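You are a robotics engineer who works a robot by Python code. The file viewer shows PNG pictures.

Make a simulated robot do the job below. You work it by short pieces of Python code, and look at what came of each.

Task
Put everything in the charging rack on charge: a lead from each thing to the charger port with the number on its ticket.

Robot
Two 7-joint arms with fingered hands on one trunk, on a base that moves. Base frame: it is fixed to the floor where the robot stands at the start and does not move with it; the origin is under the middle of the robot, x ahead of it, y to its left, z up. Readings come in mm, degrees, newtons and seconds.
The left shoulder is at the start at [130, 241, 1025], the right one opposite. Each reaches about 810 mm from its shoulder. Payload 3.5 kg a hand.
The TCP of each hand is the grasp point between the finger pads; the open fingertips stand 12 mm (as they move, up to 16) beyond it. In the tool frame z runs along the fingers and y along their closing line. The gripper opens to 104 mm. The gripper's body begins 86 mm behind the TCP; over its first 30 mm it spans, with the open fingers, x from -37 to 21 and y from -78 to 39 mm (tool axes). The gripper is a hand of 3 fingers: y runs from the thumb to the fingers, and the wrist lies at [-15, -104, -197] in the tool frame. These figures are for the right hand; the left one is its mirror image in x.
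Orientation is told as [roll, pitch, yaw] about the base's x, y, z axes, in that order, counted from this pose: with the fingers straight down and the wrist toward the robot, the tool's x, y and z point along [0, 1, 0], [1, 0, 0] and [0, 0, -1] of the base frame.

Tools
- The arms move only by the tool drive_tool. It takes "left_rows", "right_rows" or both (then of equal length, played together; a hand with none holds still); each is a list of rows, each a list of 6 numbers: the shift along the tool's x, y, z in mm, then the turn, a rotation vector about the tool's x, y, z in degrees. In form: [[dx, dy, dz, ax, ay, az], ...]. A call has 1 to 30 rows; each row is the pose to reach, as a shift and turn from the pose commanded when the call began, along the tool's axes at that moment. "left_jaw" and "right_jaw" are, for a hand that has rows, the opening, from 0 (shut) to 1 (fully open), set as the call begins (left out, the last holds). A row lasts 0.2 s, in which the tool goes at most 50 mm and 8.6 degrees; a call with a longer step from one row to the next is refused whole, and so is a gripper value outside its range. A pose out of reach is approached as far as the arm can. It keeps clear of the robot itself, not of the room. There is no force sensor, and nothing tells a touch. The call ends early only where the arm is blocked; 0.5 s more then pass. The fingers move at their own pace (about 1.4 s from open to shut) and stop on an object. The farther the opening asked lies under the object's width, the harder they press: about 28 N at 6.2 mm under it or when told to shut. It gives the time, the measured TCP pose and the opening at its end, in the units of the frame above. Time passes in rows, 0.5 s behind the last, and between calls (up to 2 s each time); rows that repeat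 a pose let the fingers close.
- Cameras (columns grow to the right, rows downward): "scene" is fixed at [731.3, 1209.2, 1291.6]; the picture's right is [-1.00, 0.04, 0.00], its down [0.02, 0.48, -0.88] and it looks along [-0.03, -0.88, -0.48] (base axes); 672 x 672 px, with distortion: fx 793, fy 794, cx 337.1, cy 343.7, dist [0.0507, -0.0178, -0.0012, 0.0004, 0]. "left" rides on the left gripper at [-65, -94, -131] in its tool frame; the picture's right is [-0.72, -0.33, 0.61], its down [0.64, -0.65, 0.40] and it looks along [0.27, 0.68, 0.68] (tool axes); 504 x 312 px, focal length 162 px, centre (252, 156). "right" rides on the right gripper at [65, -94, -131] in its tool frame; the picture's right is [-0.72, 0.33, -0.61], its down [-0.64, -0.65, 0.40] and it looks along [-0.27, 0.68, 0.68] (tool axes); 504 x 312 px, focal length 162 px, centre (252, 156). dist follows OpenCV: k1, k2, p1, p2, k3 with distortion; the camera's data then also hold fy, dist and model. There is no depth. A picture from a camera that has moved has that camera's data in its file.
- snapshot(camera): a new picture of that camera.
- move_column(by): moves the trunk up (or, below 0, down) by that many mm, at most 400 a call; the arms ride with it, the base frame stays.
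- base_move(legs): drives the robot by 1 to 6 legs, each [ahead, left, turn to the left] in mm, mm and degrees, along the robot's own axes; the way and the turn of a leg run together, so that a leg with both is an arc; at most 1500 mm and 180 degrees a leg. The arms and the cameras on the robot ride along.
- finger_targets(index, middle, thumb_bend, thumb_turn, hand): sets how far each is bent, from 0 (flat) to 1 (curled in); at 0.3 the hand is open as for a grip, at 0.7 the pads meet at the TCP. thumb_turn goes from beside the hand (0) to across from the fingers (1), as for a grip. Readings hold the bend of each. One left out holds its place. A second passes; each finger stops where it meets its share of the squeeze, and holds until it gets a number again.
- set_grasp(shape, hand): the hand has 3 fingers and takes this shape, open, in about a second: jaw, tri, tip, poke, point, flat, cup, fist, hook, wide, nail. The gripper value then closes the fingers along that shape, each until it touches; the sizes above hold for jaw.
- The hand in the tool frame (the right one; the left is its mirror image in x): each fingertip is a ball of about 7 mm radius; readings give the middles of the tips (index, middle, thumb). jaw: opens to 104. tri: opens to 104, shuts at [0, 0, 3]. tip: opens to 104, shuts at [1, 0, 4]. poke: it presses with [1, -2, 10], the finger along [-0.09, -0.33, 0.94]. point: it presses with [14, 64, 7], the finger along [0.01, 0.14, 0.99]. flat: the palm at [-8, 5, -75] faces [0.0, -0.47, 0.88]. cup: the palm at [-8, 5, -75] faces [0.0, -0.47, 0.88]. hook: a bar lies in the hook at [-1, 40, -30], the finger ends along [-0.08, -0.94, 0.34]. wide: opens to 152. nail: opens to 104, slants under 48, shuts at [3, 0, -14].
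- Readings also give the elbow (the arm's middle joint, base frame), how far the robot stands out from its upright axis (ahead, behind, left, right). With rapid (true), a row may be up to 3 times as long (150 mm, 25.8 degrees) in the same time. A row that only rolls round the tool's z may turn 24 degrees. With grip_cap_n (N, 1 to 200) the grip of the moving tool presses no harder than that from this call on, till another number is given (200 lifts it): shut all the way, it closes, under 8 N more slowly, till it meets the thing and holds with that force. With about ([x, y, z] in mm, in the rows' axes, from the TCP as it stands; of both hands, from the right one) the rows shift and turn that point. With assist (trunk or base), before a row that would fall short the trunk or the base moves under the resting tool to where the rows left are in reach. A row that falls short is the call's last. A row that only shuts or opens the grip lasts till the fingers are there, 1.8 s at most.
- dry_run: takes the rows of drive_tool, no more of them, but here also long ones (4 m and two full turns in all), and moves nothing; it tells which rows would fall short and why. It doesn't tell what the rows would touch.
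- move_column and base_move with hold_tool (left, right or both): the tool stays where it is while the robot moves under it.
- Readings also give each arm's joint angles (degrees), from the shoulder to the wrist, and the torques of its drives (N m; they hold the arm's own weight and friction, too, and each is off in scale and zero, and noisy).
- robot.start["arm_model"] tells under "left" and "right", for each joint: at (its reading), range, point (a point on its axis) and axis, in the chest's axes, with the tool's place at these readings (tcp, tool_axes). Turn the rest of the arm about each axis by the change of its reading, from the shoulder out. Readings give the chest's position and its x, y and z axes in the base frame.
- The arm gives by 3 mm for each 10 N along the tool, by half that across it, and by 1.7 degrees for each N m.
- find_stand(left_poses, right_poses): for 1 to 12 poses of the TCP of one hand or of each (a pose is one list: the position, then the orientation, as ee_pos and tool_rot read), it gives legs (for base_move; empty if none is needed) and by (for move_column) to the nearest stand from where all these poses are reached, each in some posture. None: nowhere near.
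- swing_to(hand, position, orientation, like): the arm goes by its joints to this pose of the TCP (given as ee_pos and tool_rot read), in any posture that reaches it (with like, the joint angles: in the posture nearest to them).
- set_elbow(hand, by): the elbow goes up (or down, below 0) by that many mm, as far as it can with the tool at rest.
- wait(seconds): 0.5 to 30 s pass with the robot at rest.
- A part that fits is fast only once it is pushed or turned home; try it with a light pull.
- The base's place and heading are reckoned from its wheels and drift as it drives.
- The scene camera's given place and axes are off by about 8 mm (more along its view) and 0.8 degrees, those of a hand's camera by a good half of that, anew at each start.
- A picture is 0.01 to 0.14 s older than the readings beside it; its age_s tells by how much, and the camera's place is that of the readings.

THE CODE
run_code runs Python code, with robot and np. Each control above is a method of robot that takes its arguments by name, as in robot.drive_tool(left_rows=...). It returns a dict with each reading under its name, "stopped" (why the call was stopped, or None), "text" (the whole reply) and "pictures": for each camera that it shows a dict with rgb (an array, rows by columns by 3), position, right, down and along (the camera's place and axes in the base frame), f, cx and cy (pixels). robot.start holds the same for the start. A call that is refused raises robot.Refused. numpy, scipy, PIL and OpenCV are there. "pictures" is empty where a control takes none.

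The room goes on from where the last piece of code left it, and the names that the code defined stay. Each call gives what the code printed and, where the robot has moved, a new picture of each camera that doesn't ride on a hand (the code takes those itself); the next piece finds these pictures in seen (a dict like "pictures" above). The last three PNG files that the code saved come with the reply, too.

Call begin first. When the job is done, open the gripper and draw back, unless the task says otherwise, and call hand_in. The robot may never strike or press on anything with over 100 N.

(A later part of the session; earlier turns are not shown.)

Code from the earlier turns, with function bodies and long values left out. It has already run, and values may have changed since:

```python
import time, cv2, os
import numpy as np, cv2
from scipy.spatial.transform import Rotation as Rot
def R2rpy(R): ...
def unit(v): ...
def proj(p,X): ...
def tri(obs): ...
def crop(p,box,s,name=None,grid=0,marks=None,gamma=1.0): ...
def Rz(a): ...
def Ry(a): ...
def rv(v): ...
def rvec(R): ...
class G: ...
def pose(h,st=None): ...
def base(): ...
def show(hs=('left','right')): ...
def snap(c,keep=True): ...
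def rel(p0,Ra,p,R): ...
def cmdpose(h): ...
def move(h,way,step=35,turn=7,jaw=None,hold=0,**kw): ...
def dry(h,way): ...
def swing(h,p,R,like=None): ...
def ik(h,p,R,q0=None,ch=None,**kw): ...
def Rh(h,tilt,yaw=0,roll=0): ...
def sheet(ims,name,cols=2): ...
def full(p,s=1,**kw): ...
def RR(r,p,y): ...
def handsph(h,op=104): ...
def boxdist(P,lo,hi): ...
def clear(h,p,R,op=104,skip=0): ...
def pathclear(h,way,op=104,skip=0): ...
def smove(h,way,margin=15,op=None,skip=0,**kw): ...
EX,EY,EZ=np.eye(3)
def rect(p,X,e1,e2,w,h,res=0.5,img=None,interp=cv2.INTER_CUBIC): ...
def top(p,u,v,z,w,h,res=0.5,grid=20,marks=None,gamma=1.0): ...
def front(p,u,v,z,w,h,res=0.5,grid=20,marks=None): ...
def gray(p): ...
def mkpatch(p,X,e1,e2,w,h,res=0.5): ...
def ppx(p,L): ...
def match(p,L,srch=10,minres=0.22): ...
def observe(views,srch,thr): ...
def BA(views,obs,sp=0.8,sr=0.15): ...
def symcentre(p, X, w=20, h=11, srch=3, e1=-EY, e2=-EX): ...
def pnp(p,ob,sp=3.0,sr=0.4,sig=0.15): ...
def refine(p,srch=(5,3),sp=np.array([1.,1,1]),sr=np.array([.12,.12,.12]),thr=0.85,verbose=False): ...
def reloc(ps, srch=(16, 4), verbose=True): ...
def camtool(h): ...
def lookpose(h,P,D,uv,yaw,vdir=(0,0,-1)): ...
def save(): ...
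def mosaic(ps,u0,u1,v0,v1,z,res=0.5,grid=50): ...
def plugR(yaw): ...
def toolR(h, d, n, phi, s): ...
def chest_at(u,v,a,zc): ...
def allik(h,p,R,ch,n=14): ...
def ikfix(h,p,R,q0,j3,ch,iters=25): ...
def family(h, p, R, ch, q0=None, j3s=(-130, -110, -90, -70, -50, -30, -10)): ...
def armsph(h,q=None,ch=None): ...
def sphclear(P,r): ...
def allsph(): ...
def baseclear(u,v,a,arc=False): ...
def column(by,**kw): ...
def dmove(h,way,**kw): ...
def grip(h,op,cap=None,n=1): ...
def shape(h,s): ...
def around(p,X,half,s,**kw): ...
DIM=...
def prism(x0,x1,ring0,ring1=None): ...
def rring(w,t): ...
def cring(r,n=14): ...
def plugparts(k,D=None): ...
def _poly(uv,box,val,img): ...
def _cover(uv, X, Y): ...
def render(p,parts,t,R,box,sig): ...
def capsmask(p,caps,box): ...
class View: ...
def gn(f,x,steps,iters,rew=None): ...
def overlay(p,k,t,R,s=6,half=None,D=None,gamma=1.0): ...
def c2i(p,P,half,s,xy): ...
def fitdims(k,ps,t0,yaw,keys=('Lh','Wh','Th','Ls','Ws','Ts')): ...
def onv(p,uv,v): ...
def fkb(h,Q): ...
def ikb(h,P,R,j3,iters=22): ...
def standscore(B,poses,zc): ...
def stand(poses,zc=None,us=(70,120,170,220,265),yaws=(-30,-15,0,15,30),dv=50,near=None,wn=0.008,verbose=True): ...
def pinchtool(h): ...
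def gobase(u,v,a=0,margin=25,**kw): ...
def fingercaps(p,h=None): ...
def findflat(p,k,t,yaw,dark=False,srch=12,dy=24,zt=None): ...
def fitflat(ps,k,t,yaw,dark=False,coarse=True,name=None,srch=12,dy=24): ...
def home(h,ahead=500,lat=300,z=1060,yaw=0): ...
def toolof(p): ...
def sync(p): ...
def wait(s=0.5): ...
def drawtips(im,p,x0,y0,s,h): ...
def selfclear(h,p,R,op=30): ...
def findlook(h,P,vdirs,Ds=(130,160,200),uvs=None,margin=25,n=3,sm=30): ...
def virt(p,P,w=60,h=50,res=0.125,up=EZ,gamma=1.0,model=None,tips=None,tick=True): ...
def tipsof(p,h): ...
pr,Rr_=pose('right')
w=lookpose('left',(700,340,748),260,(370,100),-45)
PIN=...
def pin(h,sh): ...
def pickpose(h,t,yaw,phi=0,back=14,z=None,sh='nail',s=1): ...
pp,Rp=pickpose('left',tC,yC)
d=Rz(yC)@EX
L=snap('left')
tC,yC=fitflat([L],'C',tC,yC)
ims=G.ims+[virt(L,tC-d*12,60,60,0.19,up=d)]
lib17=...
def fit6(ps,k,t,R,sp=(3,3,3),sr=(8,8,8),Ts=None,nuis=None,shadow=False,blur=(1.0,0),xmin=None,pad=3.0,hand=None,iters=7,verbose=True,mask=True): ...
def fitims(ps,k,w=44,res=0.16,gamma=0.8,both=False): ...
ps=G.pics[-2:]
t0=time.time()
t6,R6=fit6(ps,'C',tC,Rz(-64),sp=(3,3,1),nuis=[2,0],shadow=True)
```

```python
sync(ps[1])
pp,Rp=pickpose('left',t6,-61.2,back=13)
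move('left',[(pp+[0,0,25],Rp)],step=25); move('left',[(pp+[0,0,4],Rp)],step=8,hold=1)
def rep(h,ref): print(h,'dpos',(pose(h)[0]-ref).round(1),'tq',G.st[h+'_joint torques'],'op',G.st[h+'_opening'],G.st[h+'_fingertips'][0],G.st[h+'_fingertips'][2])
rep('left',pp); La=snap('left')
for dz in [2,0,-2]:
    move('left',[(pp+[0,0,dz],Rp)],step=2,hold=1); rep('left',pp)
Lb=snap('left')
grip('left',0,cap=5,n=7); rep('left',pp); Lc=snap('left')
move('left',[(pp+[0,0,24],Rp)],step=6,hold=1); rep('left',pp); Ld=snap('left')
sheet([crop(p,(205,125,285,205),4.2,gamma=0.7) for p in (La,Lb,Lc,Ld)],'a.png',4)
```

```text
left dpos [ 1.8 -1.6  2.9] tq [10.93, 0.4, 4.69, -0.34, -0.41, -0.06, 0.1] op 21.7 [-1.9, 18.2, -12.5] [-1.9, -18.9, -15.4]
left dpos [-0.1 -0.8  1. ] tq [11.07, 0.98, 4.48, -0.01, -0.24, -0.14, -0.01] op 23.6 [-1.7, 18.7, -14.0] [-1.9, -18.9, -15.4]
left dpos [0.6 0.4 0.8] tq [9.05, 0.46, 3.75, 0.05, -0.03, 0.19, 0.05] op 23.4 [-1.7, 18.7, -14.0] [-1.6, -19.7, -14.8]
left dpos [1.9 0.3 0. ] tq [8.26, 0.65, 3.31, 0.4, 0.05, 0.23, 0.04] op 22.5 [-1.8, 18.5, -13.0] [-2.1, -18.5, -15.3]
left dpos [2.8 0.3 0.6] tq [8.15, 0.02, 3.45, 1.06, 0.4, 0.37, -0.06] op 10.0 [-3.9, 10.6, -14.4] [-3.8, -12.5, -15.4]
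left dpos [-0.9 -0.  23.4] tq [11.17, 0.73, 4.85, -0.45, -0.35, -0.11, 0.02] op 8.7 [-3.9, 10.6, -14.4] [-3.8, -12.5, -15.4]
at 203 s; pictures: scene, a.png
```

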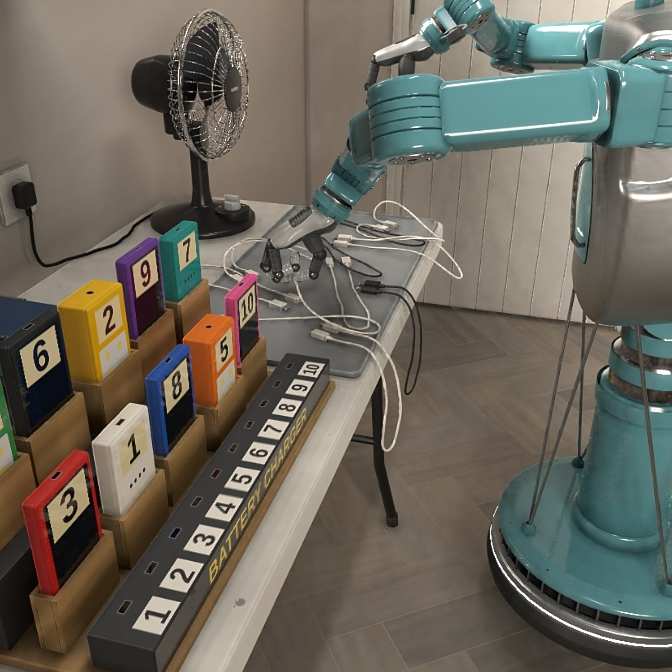

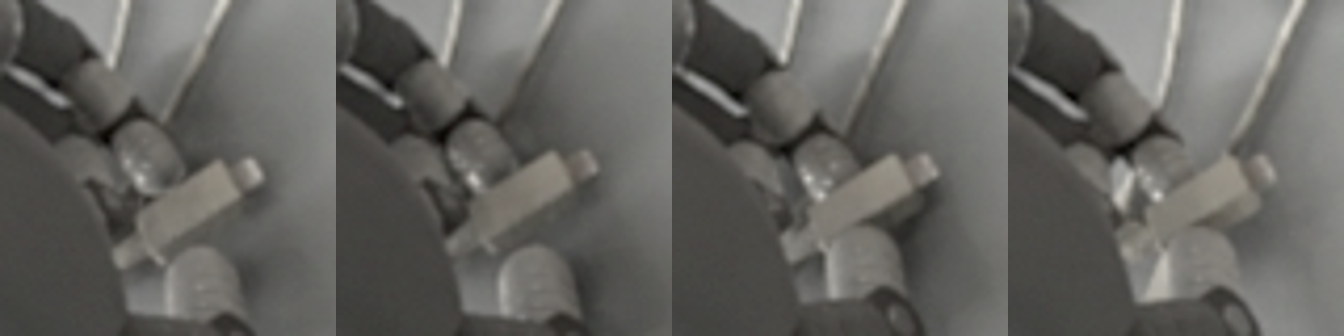

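```python
R1=toolR('left',Rz(-95)@EX,EZ,0,1); p1=np.array([700,290,860.])
print(dmove('left',[(pp+[0,0,70],Rp),(p1,R1)],step=15,turn=5,hold=1,margin=0)); rep('left',p1)
P=p1+R1@pin('left','nail')
c=findlook('right',P,[unit((0.45,0.89,0.0)),unit((0.3,0.95,0.0))],Ds=(115,),uvs=[(390,90)],n=4,margin=35)
for x in c: print(x[0].round(0),R2rpy(x[1]).round(0),x[2],clear('right',x[0],x[1]),selfclear('right',x[0],x[1]))
x=c[0]; ok=dmove('right',[(x[0]+[-40,-130,50],x[1]),(x[0],x[1])],hold=2)
Rr=snap('right'); L=snap('left')
sheet([virt(Rr,P,70,50,0.125,gamma=0.7,tips=tipsof(Rr,'left')),virt(L,P,70,50,0.125,gamma=0.7)],'a.png',2)
```

```text
True
left dpos [ 1.3 -0.2 -0.9] tq [9.32, 0.15, 5.35, -0.92, -0.33, 0.25, 0.13] op 8.7 [-3.9, 10.6, -14.4] [-3.8, -12.5, -15.4]
[814. 230. 850.] [ 20. -49.  21.] {'D': 115, 'uv': (113, 90), 'yaw': 30, 'vd': [0.45, 0.89, 0.0], 'm': 25} (53, 'table', 1) 53.500713245090324
[816. 229. 884.] [ -1. -58.  38.] {'D': 115, 'uv': (113, 90), 'yaw': 45, 'vd': [0.45, 0.89, 0.0], 'm': 25} (82, 'table', 1) 45.338208019158145
[810. 233. 917.] [-30. -61.  63.] {'D': 115, 'uv': (113, 90), 'yaw': 60, 'vd': [0.45, 0.89, 0.0], 'm': 25} (111, 'table', 12) 39.10590106860046
[805. 235. 817.] [ 34. -38.  11.] {'D': 115, 'uv': (113, 90), 'yaw': 15, 'vd': [0.45, 0.89, 0.0], 'm': 23} (29, 'table', 1) 65.78864038407117
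at 209 s; pictures: scene, a.png
```

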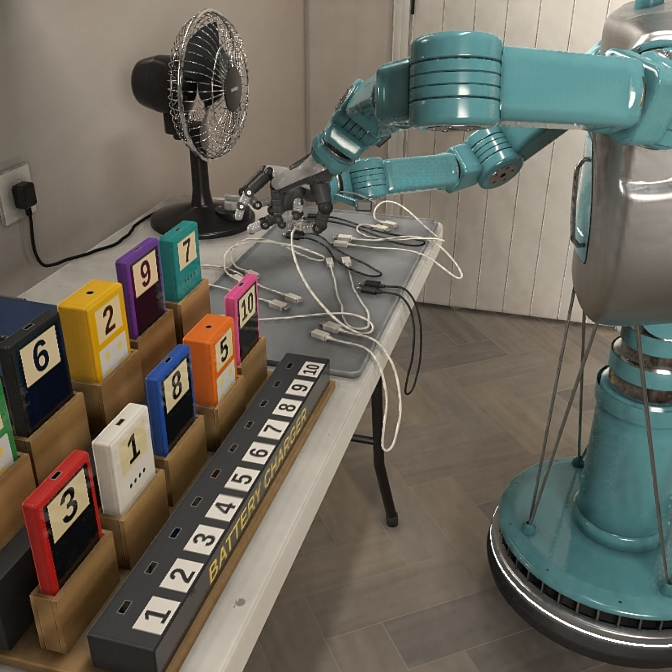

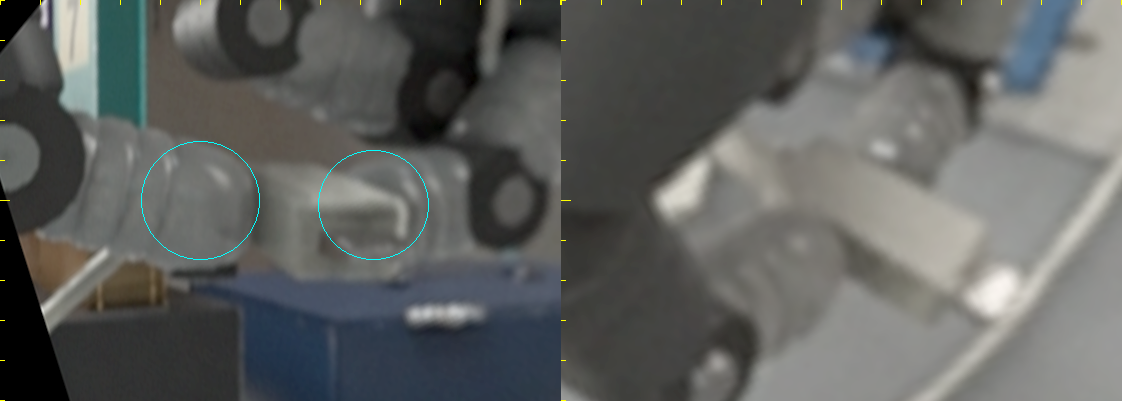

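```python
lib18=r'''
def fingercaps(p,h=None):
    caps=[]
    for hh in([h] if h else['left','right']):
        t,R=toolof(p) if p['cam']==hh else p['poses'][hh]
        tips=np.array(p['st'][hh+'_fingertips'],float); i,th=tips[0],tips[2]
        if p['st'][hh+'_shape']=='nail':
            C=[(i+[0,1,0],i+[0,18,-2],7.5),(i+[0,18,-2],i+[0,32,-22],9),(th+[0,-1,1],th+[0,-24,-5],8.5),(th+[0,-25,-5],th+[0,-24,-38],12),(th+[0,-24,-38],th+[0,-10,-62],18)]
        else:
            C=[(i,i+[0,11,-14],8),(i+[0,11,-14],i+[0,19,-38],9.5),(th+[0,0,1],th+[0,-11,-20],9),(th+[0,-11,-20],th+[0,-14,-50],12.5),(th+[0,-16,-50],th+[0,-6,-80],19)]
        pc=R.T@(p['position']-t)
        for j,(a,b,r) in enumerate(C):
            far=(j<2 and pc[1]<-25) or (j>=2 and pc[1]>25)
            caps.append((t+R@a,t+R@b,r,far))
    return caps
_cm=capsmask
def plugsil(p,k,t,R,box,grow=0.3):
    x0,y0,x1,y1=box; m=np.zeros((y1-y0,x1-x0),np.uint8)
    for F,_ in plugparts(k)[1:]:
        uv=proj(p,np.vstack([f for f,n in F[-2:]])@R.T+t)-[x0,y0]; cv2.fillConvexPoly(m,cv2.convexHull(np.round(uv*16).astype(np.int32)),1,cv2.LINE_8,4)
    return m>0
def capsmask(p,caps,box):
    x0,y0,x1,y1=box; m=np.zeros((y1-y0,x1-x0),np.uint8)
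    for c in caps:
        a,b,r=c[:3]
        for t in np.linspace(0,1,8):
            P=a+(b-a)*t; z=(P-p['position'])@p['along']
            if z<15+r: continue
            d=unit(P-p['position']); e1=unit(np.cross(d,p['down'])); e2=np.cross(d,e1); an=np.arange(16)*np.pi/8
            uv=proj(p,P+r*(np.cos(an)[:,None]*e1+np.sin(an)[:,None]*e2))-[x0,y0]
            if np.abs(uv).max()<3000: cv2.fillConvexPoly(m,np.round(uv*16).astype(np.int32),1,cv2.LINE_8,4)
    return m>0
def intool(p,h,t,R):
    a,A=toolof(p) if p['cam']==h else p['poses'][h]; return A.T@(t-a),A.T@R
def grasp0(h,sh='nail',phi=0,back=14,s=1,dz=0):
    R=toolR(h,EX,EZ,phi,s); return pin(h,sh)+R.T@[back,0,dz],R.T
'''
open('lib18.py','w').write(lib18); exec(lib18)
tg,Rg=grasp0('left',back=18,dz=-2.5); a,A=toolof(L)
DIM['C']['Wh']=12.4
t6,R6=fit6([L,Rr],'C',a+A@tg,A@Rg@Ry(8),nuis=[0,1.5],blur=(2,1,0),hand='left')
tg,Rg=intool(L,'left',t6,R6); print(tg,rvec(grasp0('left')[1].T@Rg))
sheet(fitims([L,Rr],'C',both=True,res=0.125),'a.png',4)
```

```text
fit C dx [ 1.3 -2.2  0.3  0.1 -0.6 -6.9  0.1  0.5] sd [0.35 0.91 1.13 2.28 0.98 2.25] [0.097, 0.057]
[-21.81  -2.52 -11.96] [-0.33  7.43 -6.89]
at 209 s; pictures: a.png
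```

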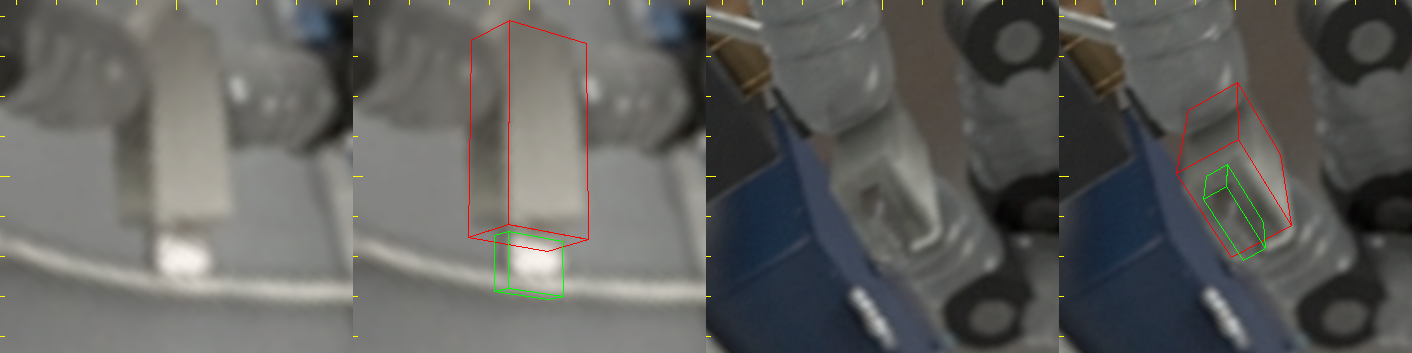

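```python
ims=[];ims2=[]
for cap in [9,15,22]:
    r=grip('left',0,cap=cap,n=5); print(cap,r['left_opening'],r['left_fingertips'],r['left_bend'])
    Rr=snap('right'); L=snap('left'); ims.append(virt(Rr,P,56,40,0.125,gamma=0.7)); ims2.append(virt(L,P,56,40,0.125,gamma=0.7))
    if r['left_opening']<5: break
sheet(ims+ims2,'a.png',3)
```

```text
9 7.1 [[-4.3, 9.9, -13.2], [8.7, -2.1, -58.3], [-3.8, -12.5, -15.4]] [0.74, 1.0, 0.5, 1.0]
15 6.3 [[-6.1, 9.3, -13.0], [8.7, -2.1, -58.3], [-1.5, -11.5, -15.6]] [0.75, 1.0, 0.5, 1.0]
22 6.4 [[-4.0, 8.9, -13.7], [8.7, -2.1, -58.3], [-3.3, -11.9, -15.2]] [0.75, 1.0, 0.5, 1.0]
at 212 s; pictures: scene, a.png
```

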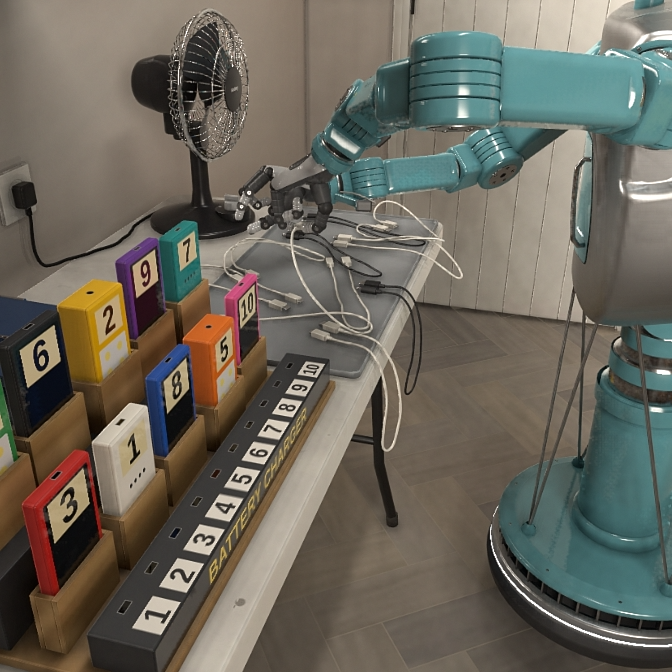

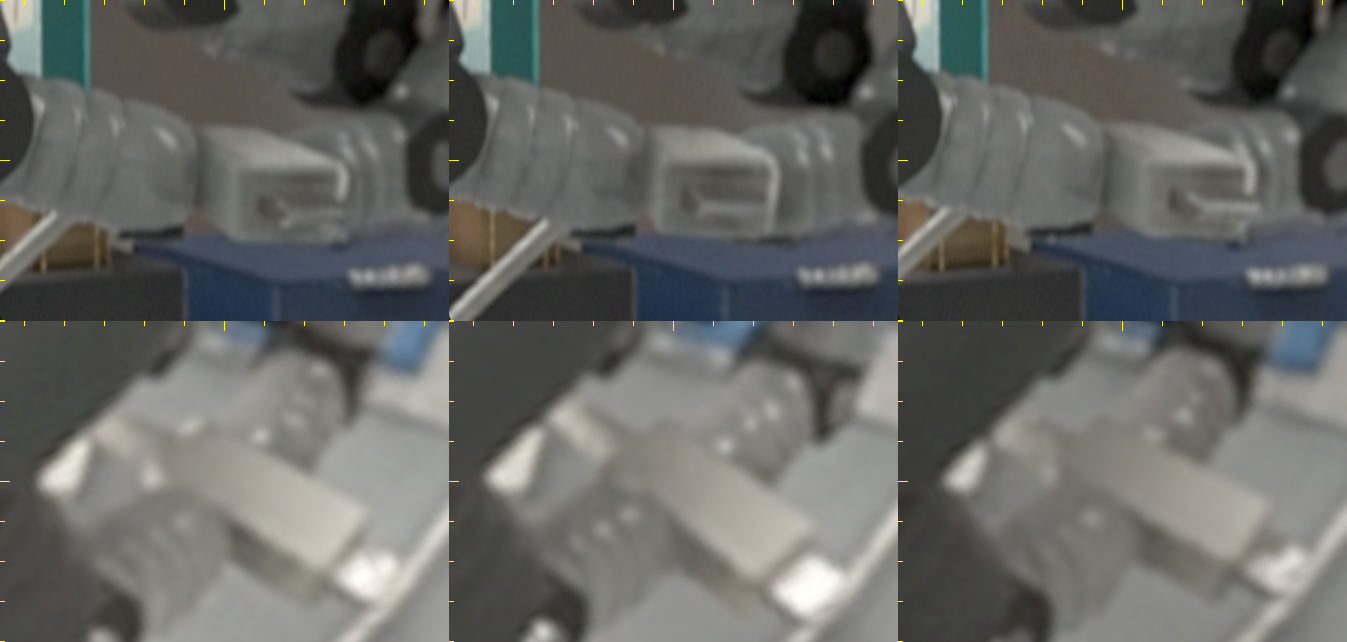

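```python
ims=[]
for i in range(8):
    r=wait(0.5); print(r['time'],r['left_opening'],r['left_fingertips'][0],r['left_fingertips'][2],r['left_bend'])
    Rr=snap('right',False); ims.append(virt(Rr,P,44,26,0.125,gamma=0.7))
sheet(ims,'a.png',4)
```

```text
212.7 6.4 [-4.0, 8.9, -13.7] [-3.3, -11.9, -15.2] [0.75, 1.0, 0.5, 1.0]
213.2 6.4 [-4.8, 9.7, -12.5] [-3.3, -12.0, -15.4] [0.75, 1.0, 0.5, 1.0]
213.7 6.3 [-4.8, 9.7, -12.5] [-3.3, -12.0, -15.4] [0.75, 1.0, 0.5, 1.0]
214.2 6.3 [-4.8, 9.7, -12.5] [-3.3, -12.0, -15.4] [0.75, 1.0, 0.5, 1.0]
214.8 6.3 [-4.8, 9.7, -12.5] [-3.3, -12.0, -15.4] [0.75, 1.0, 0.5, 1.0]
215.3 6.3 [-4.8, 9.7, -12.5] [-3.3, -12.0, -15.4] [0.75, 1.0, 0.5, 1.0]
215.8 6.3 [-4.8, 9.7, -12.5] [-3.3, -12.0, -15.4] [0.75, 1.0, 0.5, 1.0]
216.3 6.3 [-4.8, 9.7, -12.5] [-3.3, -12.0, -15.4] [0.75, 1.0, 0.5, 1.0]
at 216 s; pictures: scene, a.png
```

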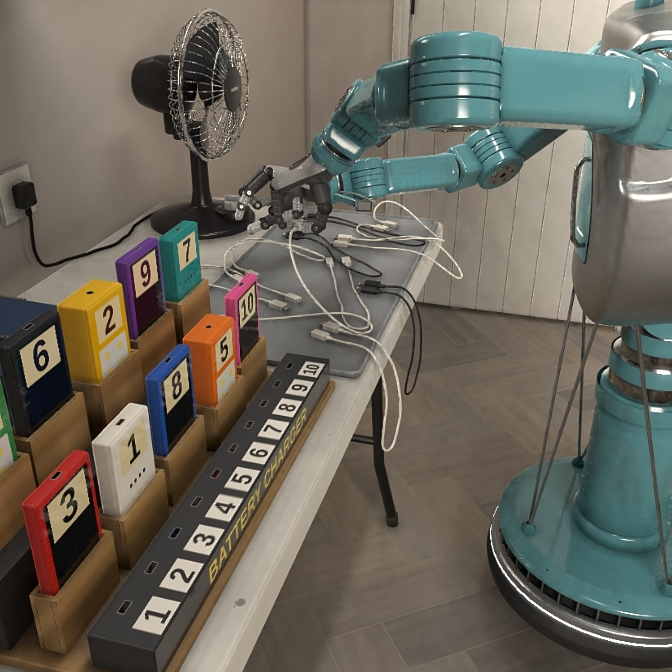

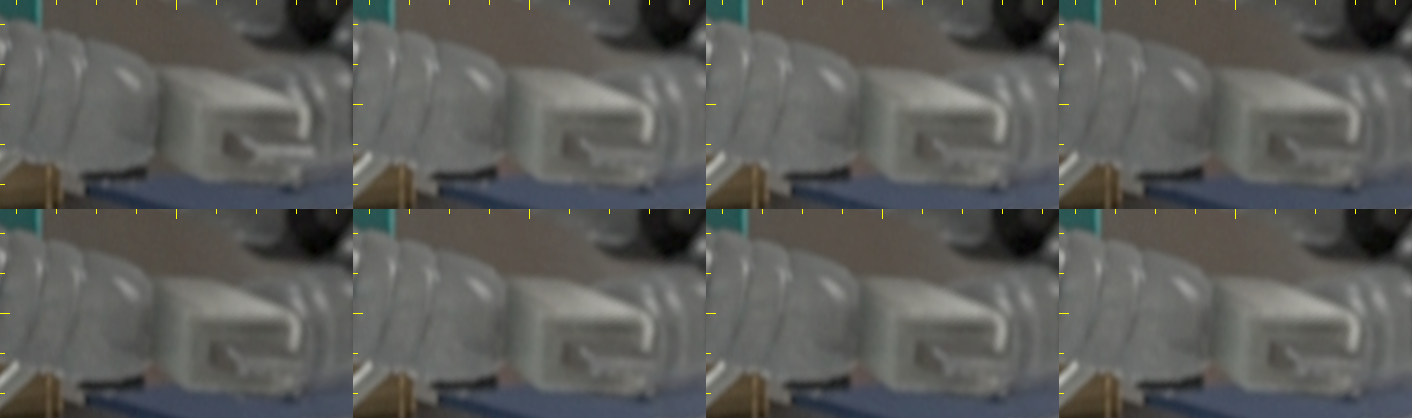

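```python
pr,Rr_=pose('right')
print(dmove('right',[(pr+[-40,-130,60],Rr_),((660,-60,1000),RR(0,-5,0))]))
shape('right','nail'); grip('right',26,n=3)
print(dmove('left',[((660,400,1030),RR(0,0,-10))],step=20))
tA=np.array([811,395,746.2]); yA=21
B=stand([('right',*pickpose('right',tA,yA,0)),('left',(600,620,1040),RR(0,0,-10))],wn=0.02)
show(); Lh=snap('left'); sheet([full(Lh,1.6)],'a.png',1)
```

```text
True
True
stand [ 70.  404.4  30. ] score 20.9 best 22.3 [[26, 21, 15, 11, 9], [19, 31, 30, 24, 11]]
left [ 661.1  399.9 1029.6] rpy [-0.1 -0.2 -9.9] open 6.3 q [137, 69, -106, 113, 86, -69, 35]
right [ 659.8  -60.  1001.2] rpy [ 0.  -4.8  0.1] open 26.7 q [96, 40, -63, 123, 55, -102, 71]
base [131.5  86.3   0.5] chest [ 214.   84. 1105.] t 225.3
at 225 s; pictures: scene, a.png
```

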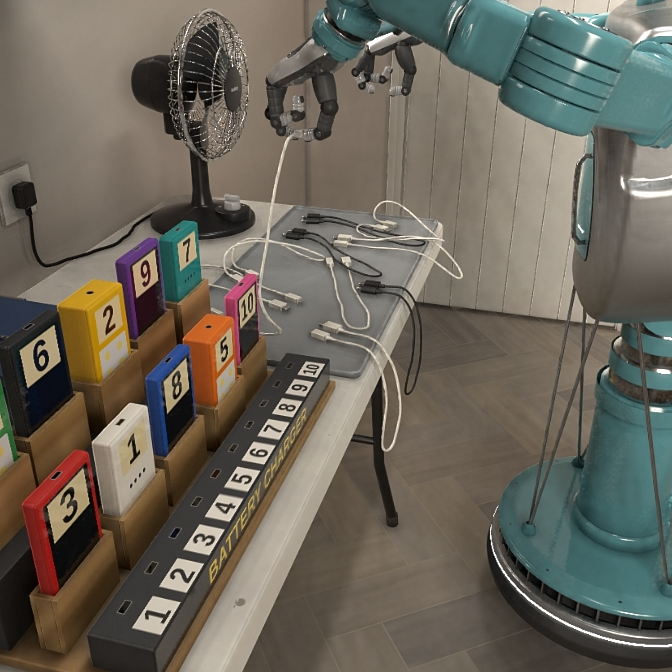

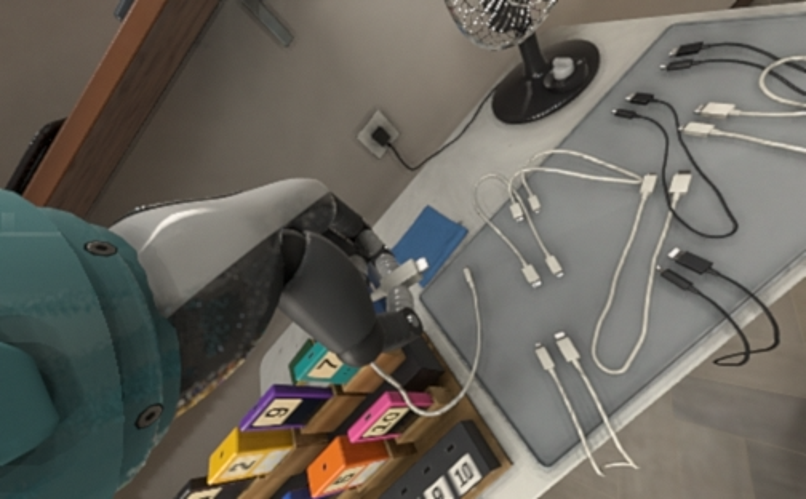

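```python
refine(Lh,verbose=True,sp=np.array([6.,6,1]),sr=np.array([.12,.12,.6]),srch=(10,4))
Rr=snap('right')
sheet([top(p,760,400,748,160,160,0.35,20) for p in (Lh,Rr)],'a.png',2)
```

```text
at 225 s; pictures: a.png
```

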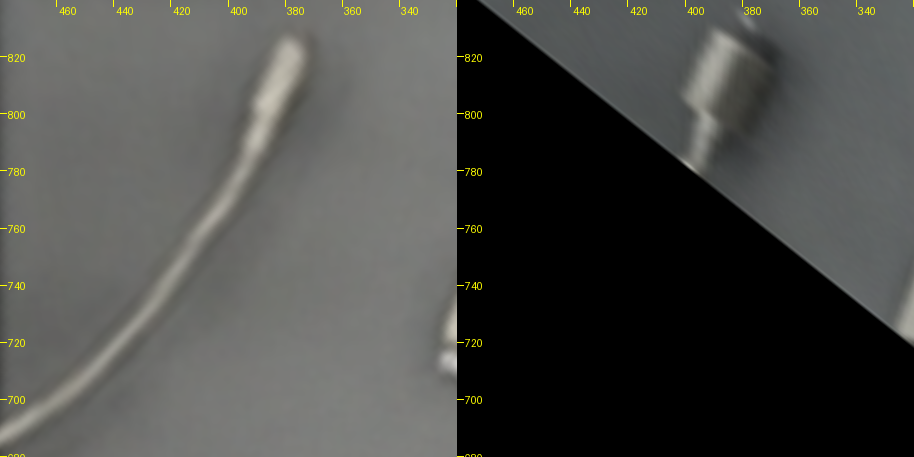

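```python
def insR(h,phi=30,yaw=0): return Rz(yaw)@toolR(h,-EZ,-EX,phi,1)
for zc in [1100,1180]:
  for al in [30,60,85]:
    for pitch in [0,-25]:
        print(zc,al,pitch,end=' ')
        stand([('left',(680,350,1350),Ry(pitch)@RR(-al,0,0)),('right',(680,350,830),insR('right'))],zc,us=(30,80,130),yaws=(0,),wn=0)
```

```text
1100 30 0 stand [130. 350.   0.] score 17.8 best 17.8 [[6, 14, 22, 18, 9], [32, 40, 40, 40, 31]]
1100 30 -25 stand [ 30. 300.   0.] score 32.1 best 32.1 [[12, 21, 31, 35, 30], [32, 39, 40, 34, 21]]
1100 60 0 stand [ 80. 350.   0.] score 33.7 best 33.7 [[13, 23, 33, 39, 33], [32, 44, 47, 45, 31]]
1100 60 -25 stand [ 30. 350.   0.] score 35.0 best 35.0 [[18, 29, 40, 44, 36], [32, 36, 39, 42, 30]]
1100 85 0 stand [ 30. 350.   0.] score 35.0 best 35.0 [[-9, 28, 40, 43, 38], [32, 36, 39, 42, 30]]
1100 85 -25 stand [130. 400.   0.] score 31.9 best 31.9 [[17, 11, 26, 38, 39], [32, 34, 34, 34, 34]]
1180 30 0 stand [ 80. 250.   0.] score 28.4 best 28.4 [[21, 30, 32, 23, 14], [27, 31, 30, 23, 2]]
1180 30 -25 stand [ 80. 350.   0.] score 33.4 best 33.4 [[17, 30, 44, 38, 26], [32, 33, 33, 36, 30]]
1180 60 0 stand [130. 300.   0.] score 34.9 best 34.9 [[19, 33, 46, 49, 35], [32, 43, 42, 35, 7]]
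1180 60 -25 stand [130. 350.   0.] score 35.0 best 35.0 [[20, 32, 44, 56, 45], [32, 41, 39, 40, 31]]
1180 85 0 stand [130. 400.   0.] score 34.9 best 34.9 [[-10, 22, 35, 48, 39], [32, 37, 35, 37, 41]]
1180 85 -25 stand [130. 450.   0.] score 31.0 best 31.0 [[29, -11, 26, 35, 30], [32, 31, 29, 31, 39]]
at 225 s; pictures: none, as the robot has not moved
```

```python
print(dmove('left',[((690,370,1120),Ry(-10)@RR(-35,0,0))],step=20,turn=5))
print(gobase(70,300,0,hold_tool='left')); show()
print(dmove('left',[((690,350,1330),Ry(-15)@RR(-60,0,0))],step=20,turn=5)); wait(2); show()
S=snap('scene'); Rr=snap('right'); L=snap('left'); sheet([full(L,1.3),full(Rr,1.3)],'a.png',2)
```

```text
True
True
left [ 691.2  364.9 1119.3] rpy [-35.2 -10.4  -0.3] open 6.3 q [134, 40, -103, 99, 84, -42, 78]
right [596.5 148.8 999.8] rpy [ 0.  -4.8  0.1] open 26.7 q [96, 40, -63, 123, 56, -102, 71]
base [ 74.4 295.1   0.5] chest [ 152.  295. 1104.] t 232.6
True
left [ 687.9  350.4 1330.9] rpy [-60.1 -15.4   0.2] open 6.3 q [135, 36, -84, 78, 107, -42, 64]
right [ 596.3  149.  1000. ] rpy [ 0.  -4.8  0.1] open 26.7 q [96, 40, -63, 123, 55, -102, 71]
base [ 74.4 295.2   0.5] chest [ 150.  294. 1105.] t 237.5
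at 239 s; pictures: scene, a.png
```

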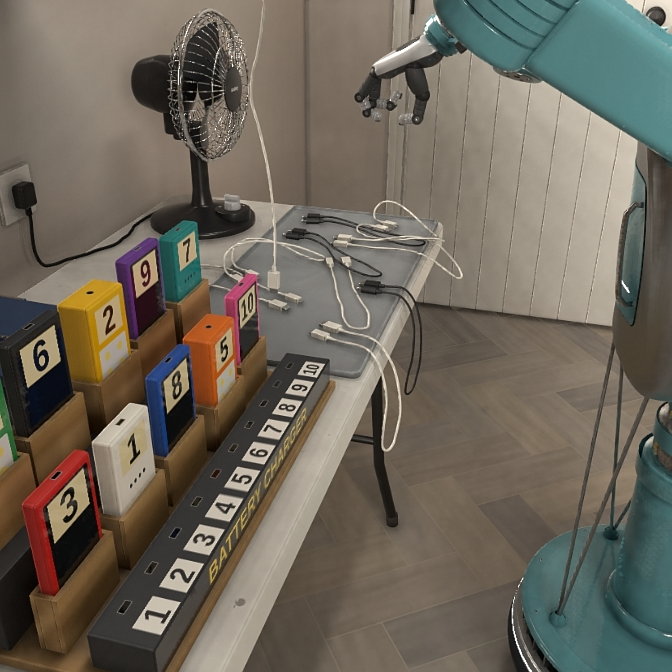

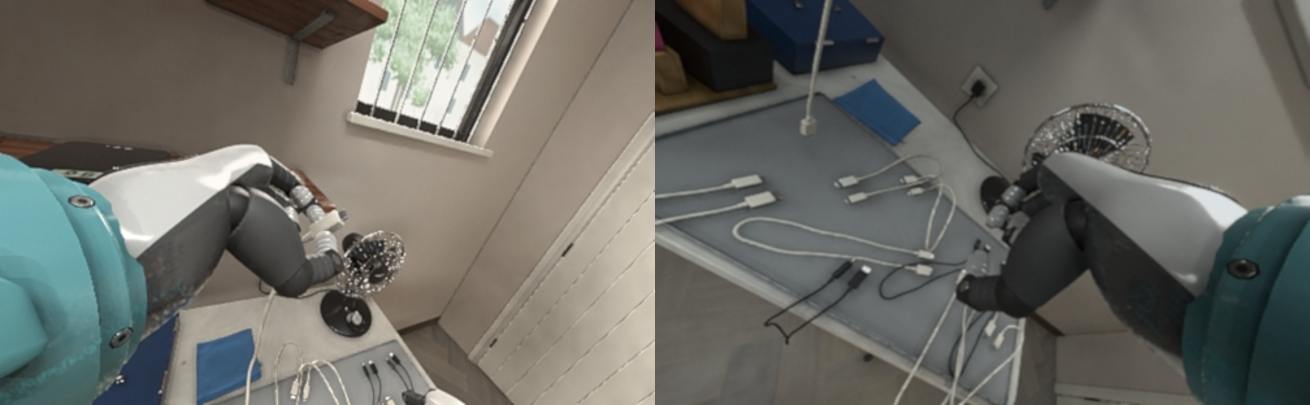

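```python
X,e=tri([(S,(274.5,279)),(Rr,(117,98))]); print(X,e)
b=np.array([base()])
for yaw in [-75,-60,-45,-30,30,45,60,75]:
    o=[]
    for al,pitch in [(30,-20),(60,-15),(45,0),(80,0)]:
        sc,det=standscore(b,[('left',(690,350,1380),Rz(yaw)@Ry(pitch)@RR(-al,0,0))],1105); o.append(round(sc[0]))
    yr=(yaw+90+90)%180-90
    sc,det=standscore(b,[('right',(X[0],X[1],850),insR('right',30,yr))],1105)
    print(yaw,o,'right yaw',yr,det[0].round(0))
```

```text
[706.54 382.52 826.75] [array([-2.3, -1.9]), array([-1.8,  1.7])]
-75 [-99, -99, -99, -99] right yaw 15 [[21. 25. 34. 34. 22.]]
-60 [-99, -99, -99, -99] right yaw 30 [[-13.  20.  32.  36.  26.]]
-45 [-99, -99, -99, -99] right yaw 45 [[-18. -37.  34.  33.  25.]]
-30 [-99, -99, -99, -99] right yaw 60 [[-16. -22. -28. -32. -33.]]
30 [18, 29, 20, 34] right yaw -60 [[ -7.  -5.  -6.  -9. -15.]]
45 [3, 22, 16, 25] right yaw -45 [[ 6.  9.  8.  2. -9.]]
60 [-99, 13, 1, 15] right yaw -30 [[16. 20. 19. 11. -2.]]
75 [-99, 4, -99, 6] right yaw -15 [[25. 29. 28. 20.  6.]]
at 239 s; pictures: none, as the robot has not moved
```

```python
for yaw in [-60,-45,45,60,75]:
    yr=(yaw+90+90)%180-90
    for al,pitch in [(60,-15),(80,0)]:
        print(yaw,al,pitch,end=' ')
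        stand([('left',(700,360,1350),Rz(yaw)@Ry(pitch)@RR(-al,0,0)),('right',(705,380,845),insR('right',30,yr))],us=(70,130,190),yaws=(-20,0,20),wn=0.01,dv=75)
```

```text
-60 60 -15 stand [190. 495. -20.] score 24.6 best 24.6 [[-7, -6, 12, 31, 31], [-17, 30, 43, 45, 34]]
-60 80 0 stand [190. 495. -20.] score 18.3 best 18.3 [[1, -15, 4, 22, 29], [-17, 30, 43, 45, 34]]
-45 60 -15 stand [190. 495. -20.] score 30.4 best 30.4 [[-12, 9, 28, 45, 41], [-14, -31, 27, 34, 31]]
-45 80 0 stand [190. 495. -20.] score 28.6 best 28.6 [[-8, -3, 16, 35, 43], [-14, -31, 27, 34, 31]]
45 60 -15 stand [ 70. 345.   0.] score 17.5 best 17.5 [[6, 20, 29, 20, 13], [15, 19, 18, 11, -2]]
45 80 0 stand [ 70. 270.  20.] score 21.2 best 21.2 [[13, 22, 26, 23, 12], [23, 18, 18, 23, 13]]
60 60 -15 stand [130. 195.  20.] score 20.9 best 20.9 [[2, 16, 29, 18, 11], [24, 20, 22, 19, -1]]
60 80 0 stand [ 70. 195.  20.] score 22.7 best 22.7 [[7, 15, 26, 27, 16], [26, 30, 28, 22, 9]]
75 60 -15 stand [ 70. 120.  20.] score 19.2 best 19.2 [[12, 18, 19, 21, 13], [21, 24, 23, 17, 6]]
75 80 0 stand [ 70. 120.  20.] score 22.4 best 22.4 [[5, 13, 24, 26, 18], [21, 24, 23, 17, 6]]
at 239 s; pictures: none, as the robot has not moved
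```

```python
shape('right','tip'); grip('right',30,n=2)
print(dmove('right',((600,100,1000),RR(0,-10,0))))
print(gobase(70,235,20,hold_tool='left'))
print(dmove('left',[((700,350,1345),Rz(52)@RR(-80,0,0))],step=20,turn=5)); wait(1.5); show()
Ri=insR('right',30,-38); fw=Rz(-38)@EX
pv=np.array([700,365,850.])-fw*70+[0,0,25]
print(dry('right',[(pv+[-30,-100,60],Ri),(pv,Ri)]),pathclear('right',[(pv+[-30,-100,60],Ri),(pv,Ri)],30))
S=snap('scene'); Rr=snap('right'); sheet([full(Rr,1.3)],'a.png',2)
```

```text
True
True
True
left [ 699.9  351.1 1345.4] rpy [-79.7  -0.2  51.7] open 5.9 q [145, 8, -96, 76, 59, -52, 154]
right [629.5 224.2 999.6] rpy [-0.2 -9.8 19.4] open 28.6 q [92, 51, -61, 129, 52, -96, 67]
base [ 65.8 232.8  19.5] chest [ 142.  260. 1105.] t 254.0
every row is in reach (36, 'front', 6)
at 254 s; pictures: scene, a.png
```

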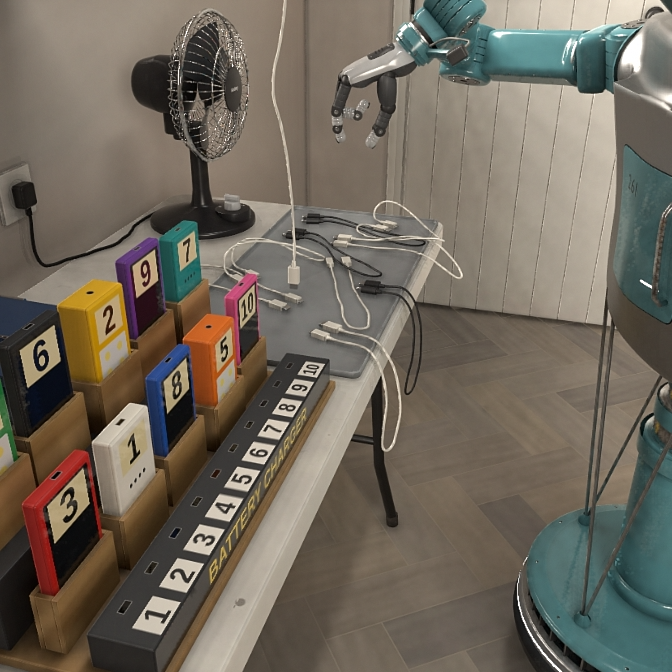

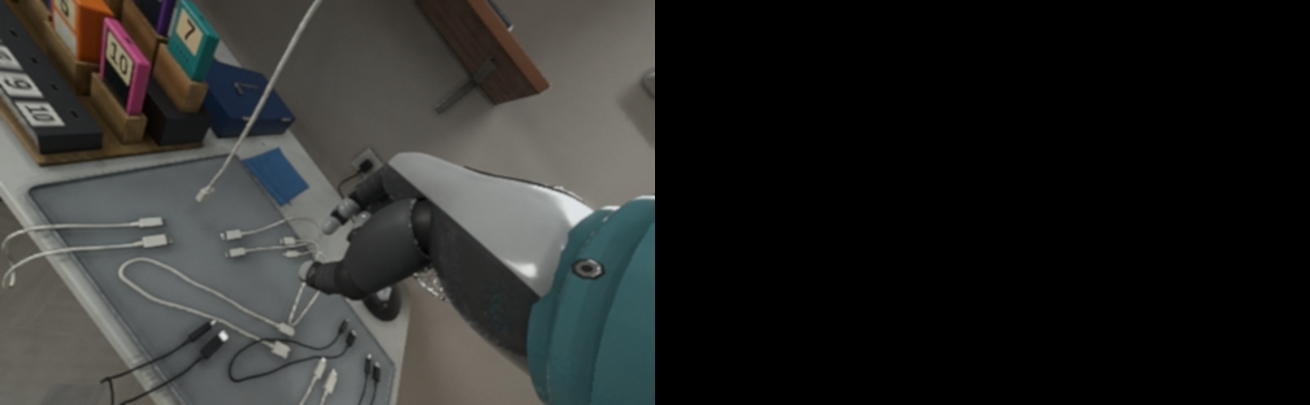

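```python
lib19=r'''
def findhang(ps,k,X0,rad=45,dz=35,dark=False):
    D=DIM[k]; res=0.5; maps=[]; X0=np.array(X0,float)
    for p in ps:
        d=unit(X0-p['position']); e1=unit(np.cross(d,EZ)); e2=np.cross(d,e1); ce=np.hypot(d[0],d[1])
        o,m=rect(p,X0,e1,e2,2*rad*1.5+50,2*dz+130,res,gray(p)**(1/2.2)); best=None
        for wd in([D['Wh']] if k=='B' else[D['Th']+1,D['Wh']+1]):
          for tl in(-12,0,12):
            X,Y=np.meshgrid(np.arange(-32,33)*res,np.arange(-100,101)*res); c,s=np.cos(np.radians(tl)),np.sin(np.radians(tl)); X,Y=c*X+s*Y,(c*Y-s*X)/ce
            T=((np.abs(Y)<13+2*(1-ce**2)**.5/ce)&(np.abs(X)<wd/2))|((Y<0)&(Y>-23)&(np.abs(X)<2.7))|((Y<0)&(np.abs(X)<1.7))
            M=((Y>-42)&(Y<28)&(np.abs(X)<15)&~((Y>13)&(Y<22)&(np.abs(X)<D['Ws']/2+1))).astype(np.float32)
            cc=cv2.matchTemplate(o,cv2.GaussianBlur(T.astype(np.float32)*(-1 if dark else 1),(0,0),2),cv2.TM_CCOEFF_NORMED,mask=M); cc[~np.isfinite(cc)]=-1; cc=np.clip(cc,-1,1)
            best=cc if best is None else np.maximum(best,cc)
        maps.append((p,d,e1,e2,cv2.dilate(best,np.ones((5,5),np.uint8))*0.7+best*0.3))
    g=np.stack(np.meshgrid(np.arange(-rad,rad+.1,1.),np.arange(-rad,rad+.1,1.),np.arange(-dz,dz+.1,1.)),-1).reshape(-1,3)+X0; sc=[]
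    for p,d,e1,e2,cc in maps:
        Y=g-p['position']; s=np.linalg.norm(X0-p['position'])/(Y@d)
        i=np.clip(np.round(Y@e1*s/res+(cc.shape[1]-1)/2),0,cc.shape[1]-1).astype(int); j=np.clip(np.round(Y@e2*s/res+(cc.shape[0]-1)/2),0,cc.shape[0]-1).astype(int); sc.append(cc[j,i])
    sc=np.array(sc); b=sc.sum(0).argmax(); print('hang',g[b].round(1),sc[:,b].round(2))
    return g[b]
def hangR(yaw): return Rz(yaw)@np.array([-EZ,np.cross(-EX,-EZ),-EX]).T
def twist(R): n=-R[:,2]; return np.degrees(np.arctan2(n[1],n[0]))
def cost():
    return sum(((V.I-V.fit)**2).sum(1).clip(0,0.03).mean() for V in G.fit['Vs'] if V.ok)
def fithang(ps,k,c,yaws,nuis):
    out=[]
    for y in yaws:
        t,R=fit6(ps,k,c-[0,0,13],hangR(y),sp=(4,4,4),sr=(15,12,12),nuis=nuis,blur=(1.2,0),iters=6,verbose=False); out.append((cost(),t,R,G.fit))
    print([(round(o[0]*1000,1),round(twist(o[2]))) for o in out])
    cst,t,R,G.fit=min(out,key=lambda o:o[0]); print('t',t.round(1),'axis',R[:,0].round(2),'twist',round(twist(R),1),'sd',np.sqrt(np.diag(G.fit['cov']))[:6].round(1),'nuis',G.fit['x'][6:].round(1)); return t,R
'''
open('lib19.py','w').write(lib19); exec(lib19)
reloc([Rr]); print(G.W)
t0=time.time(); c=findhang([S,Rr],'A',(700,360,835)); 
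t,R=fithang([S,Rr],'A',c,[-80,-40,0,45],[1,0]); print(time.time()-t0)
sheet(fitims([S,Rr],'A',both=True,w=50,res=0.18),'a.png',4)
```

```text
right dx [-3.48  0.88 -0.38 -0.03  0.02  0.09] lm 3 / 3 med 0.07
[17.489518353118928, array([-1.9 , -1.16,  0.  ])]
hang [676. 374. 830.] [0.83 0.9 ]
[(np.float64(4.5), -85), (np.float64(4.9), -59), (np.float64(6.7), -26), (np.float64(7.6), 65)]
t [677.6 371.8 817.1] axis [ 0.    0.04 -1.  ] twist -85.0 sd [1.  0.8 1.2 5.  2.8 1.1] nuis [0.2 0.2]
7.429552316665649
at 254 s; pictures: a.png
```

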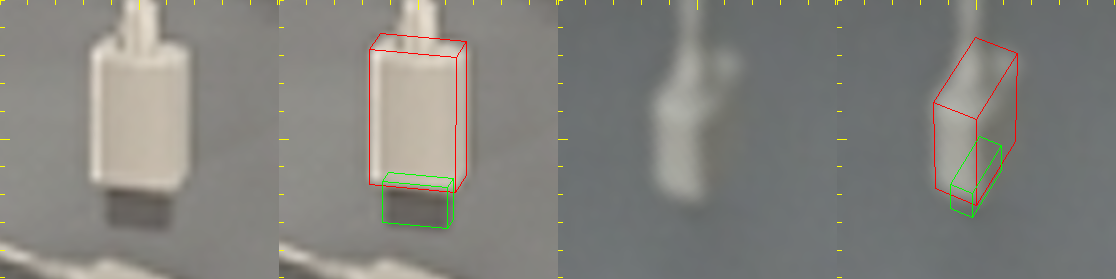

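```python
prev=[p for p in G.pics if 237<p['st']['time']<240 and p['cam']!='left']
c0=findhang(prev,'A',(705,382,827)); t_,R_=fithang(prev,'A',c0,[-135,-100,-65,-20],[1.5,0])
sheet(fitims(prev,'A',both=True,w=50,res=0.18),'a.png',4)
```

```text
hang [713. 388. 827.] [0.74 0.86]
[(np.float64(10.2), -115), (np.float64(6.4), -91), (np.float64(8.2), -67), (np.float64(9.3), -30)]
t [715.3 385.4 813.9] axis [ 0.07  0.   -1.  ] twist -91.4 sd [1.2 0.9 1.2 5.1 2.1 1.4] nuis [0.4 0.4]
at 254 s; pictures: a.png
```

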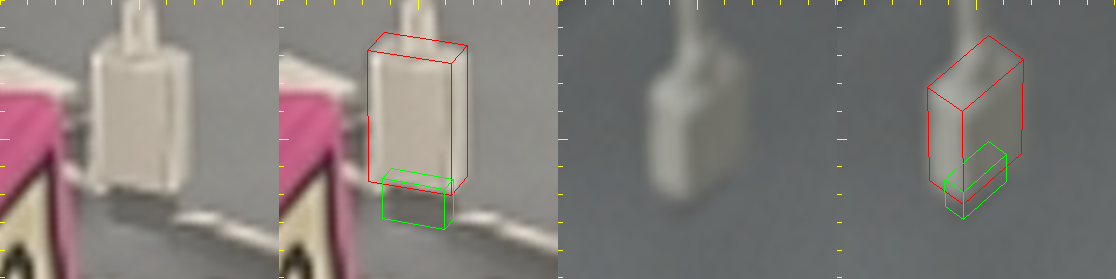

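```python
ims=[]
for dt in [0.5,0.5,0.5,1,2,4]:
    wait(dt); S=snap('scene',False); Rr=snap('right',False); ims.append(virt(S,c,40,50,0.22)); ims.append(virt(Rr,c,40,50,0.22,gamma=0.8))
sheet(ims[0::2]+ims[1::2],'a.png',6)
```

```text
at 262 s; pictures: scene, a.png
```

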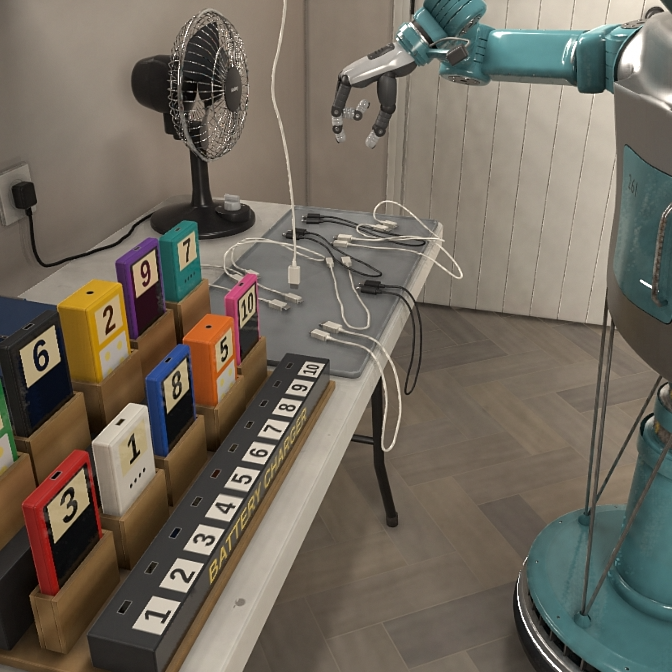

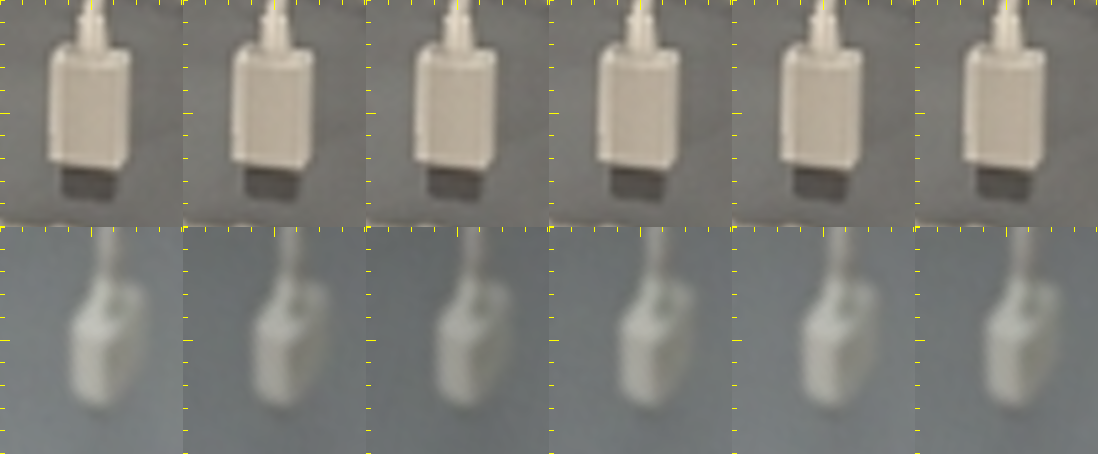

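```python
B=stand([('left',(680,350,1345),Rz(-28)@RR(-80,0,0)),('left',(680,350,1345),Rz(20)@RR(-80,0,0)),('right',(680,375,835),insR('right',30,10))],us=(70,130,190),yaws=(-20,0,20),wn=0.005,dv=50)
print(dmove('left',[((680,350,1345),Rz(20)@RR(-80,0,0))],step=20,turn=5)); wait(3)
S=snap('scene'); Rr=snap('right'); c=findhang([S,Rr],'A',(680,370,830)); t,R=fithang([S,Rr],'A',c,[-135,-100,-65,-20],[1,0])
sheet(fitims([S,Rr],'A',both=True,w=50,res=0.22),'a.png',4)
```

```text
stand [130.   358.33   0.  ] score 28.5 best 29.7 [[-2, -7, 16, 36, 39], [5, 20, 31, 40, 31], [32, 39, 43, 45, 34]]
True
hang [671. 374. 829.] [0.84 0.88]
[(np.float64(8.3), -117), (np.float64(4.6), -89), (np.float64(6.3), -67), (np.float64(7.2), -27)]
t [672.1 372.2 815.8] axis [ 0.01 -0.01 -1.  ] twist -88.8 sd [1.  0.8 1.1 4.4 2.5 1.5] nuis [0.2 0.2]
at 268 s; pictures: scene, a.png
```

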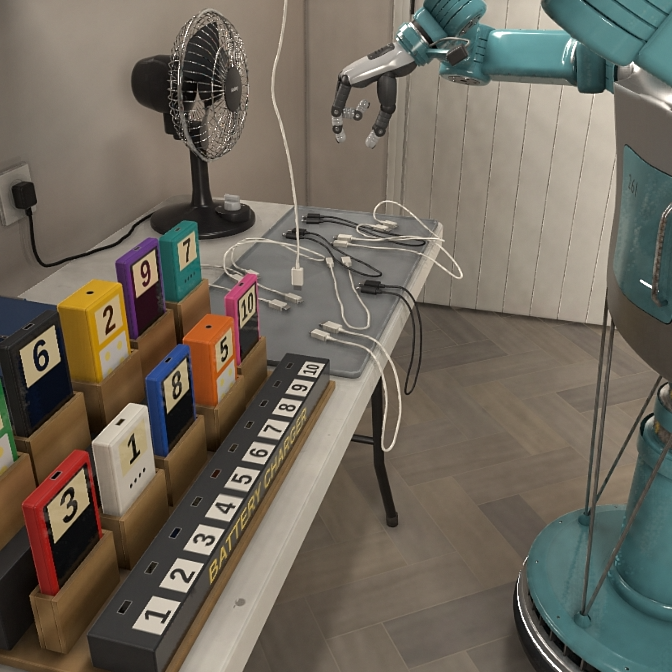

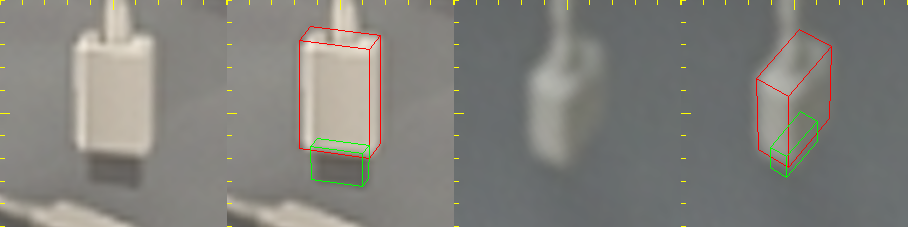

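```python
def hangscore(h,c,tw,B,zc,phi=30,ztop=1345):
    o='left' if h=='right' else 'right'; sg=1 if o=='left' else -1
    sc,det=standscore(B,[(h,c,insR(h,phi,tw))],zc); s2=np.zeros(len(B))
    for a in np.unique(B[:,2]):
        m=B[:,2]==a; s2[m]=standscore(B[m],[(o,(c[0],c[1]-20*sg,ztop),Rz(a)@RR(-70*sg,0,0))],zc)[0]
    return np.minimum(sc,s2),sc,det[0]
Bs=np.array([(u,v,a) for u in (70,130,190,250) for v in np.arange(-150,900,75) for a in (-60,-45,-30,-15,0,15,30,45,60)],float)
for tw in [-90,-75,-60,-45,45,60,75,90]:
    s,sc,det=hangscore('right',(672,372,835),tw,Bs,1105); i=(s-0.05*np.abs(Bs[:,2])).argmax(); print(tw,Bs[i],round(s[i]),det[i].round(0))
```

```text
-90 [250. 825. -45.] 28 [26. 28. 29. 22.  4.]
-75 [250. 825. -45.] 34 [32. 40. 39. 31.  6.]
-60 [190. 675. -30.] 33 [ 32.  33.  35.  30. -15.]
-45 [130. 675. -30.] 35 [32. 43. 42. 35. 11.]
45 [130. 375.   0.] 35 [-15.  24.  41.  48.  46.]
60 [190. 225.   0.] 32 [-16.  30.  38.  32.  20.]
75 [250. 150.  15.] 32 [-17.  32.  46.  30.   8.]
90 [250. -75.  45.] 32 [-15. -33.  26.  37.  35.]
at 268 s; pictures: none, as the robot has not moved
```

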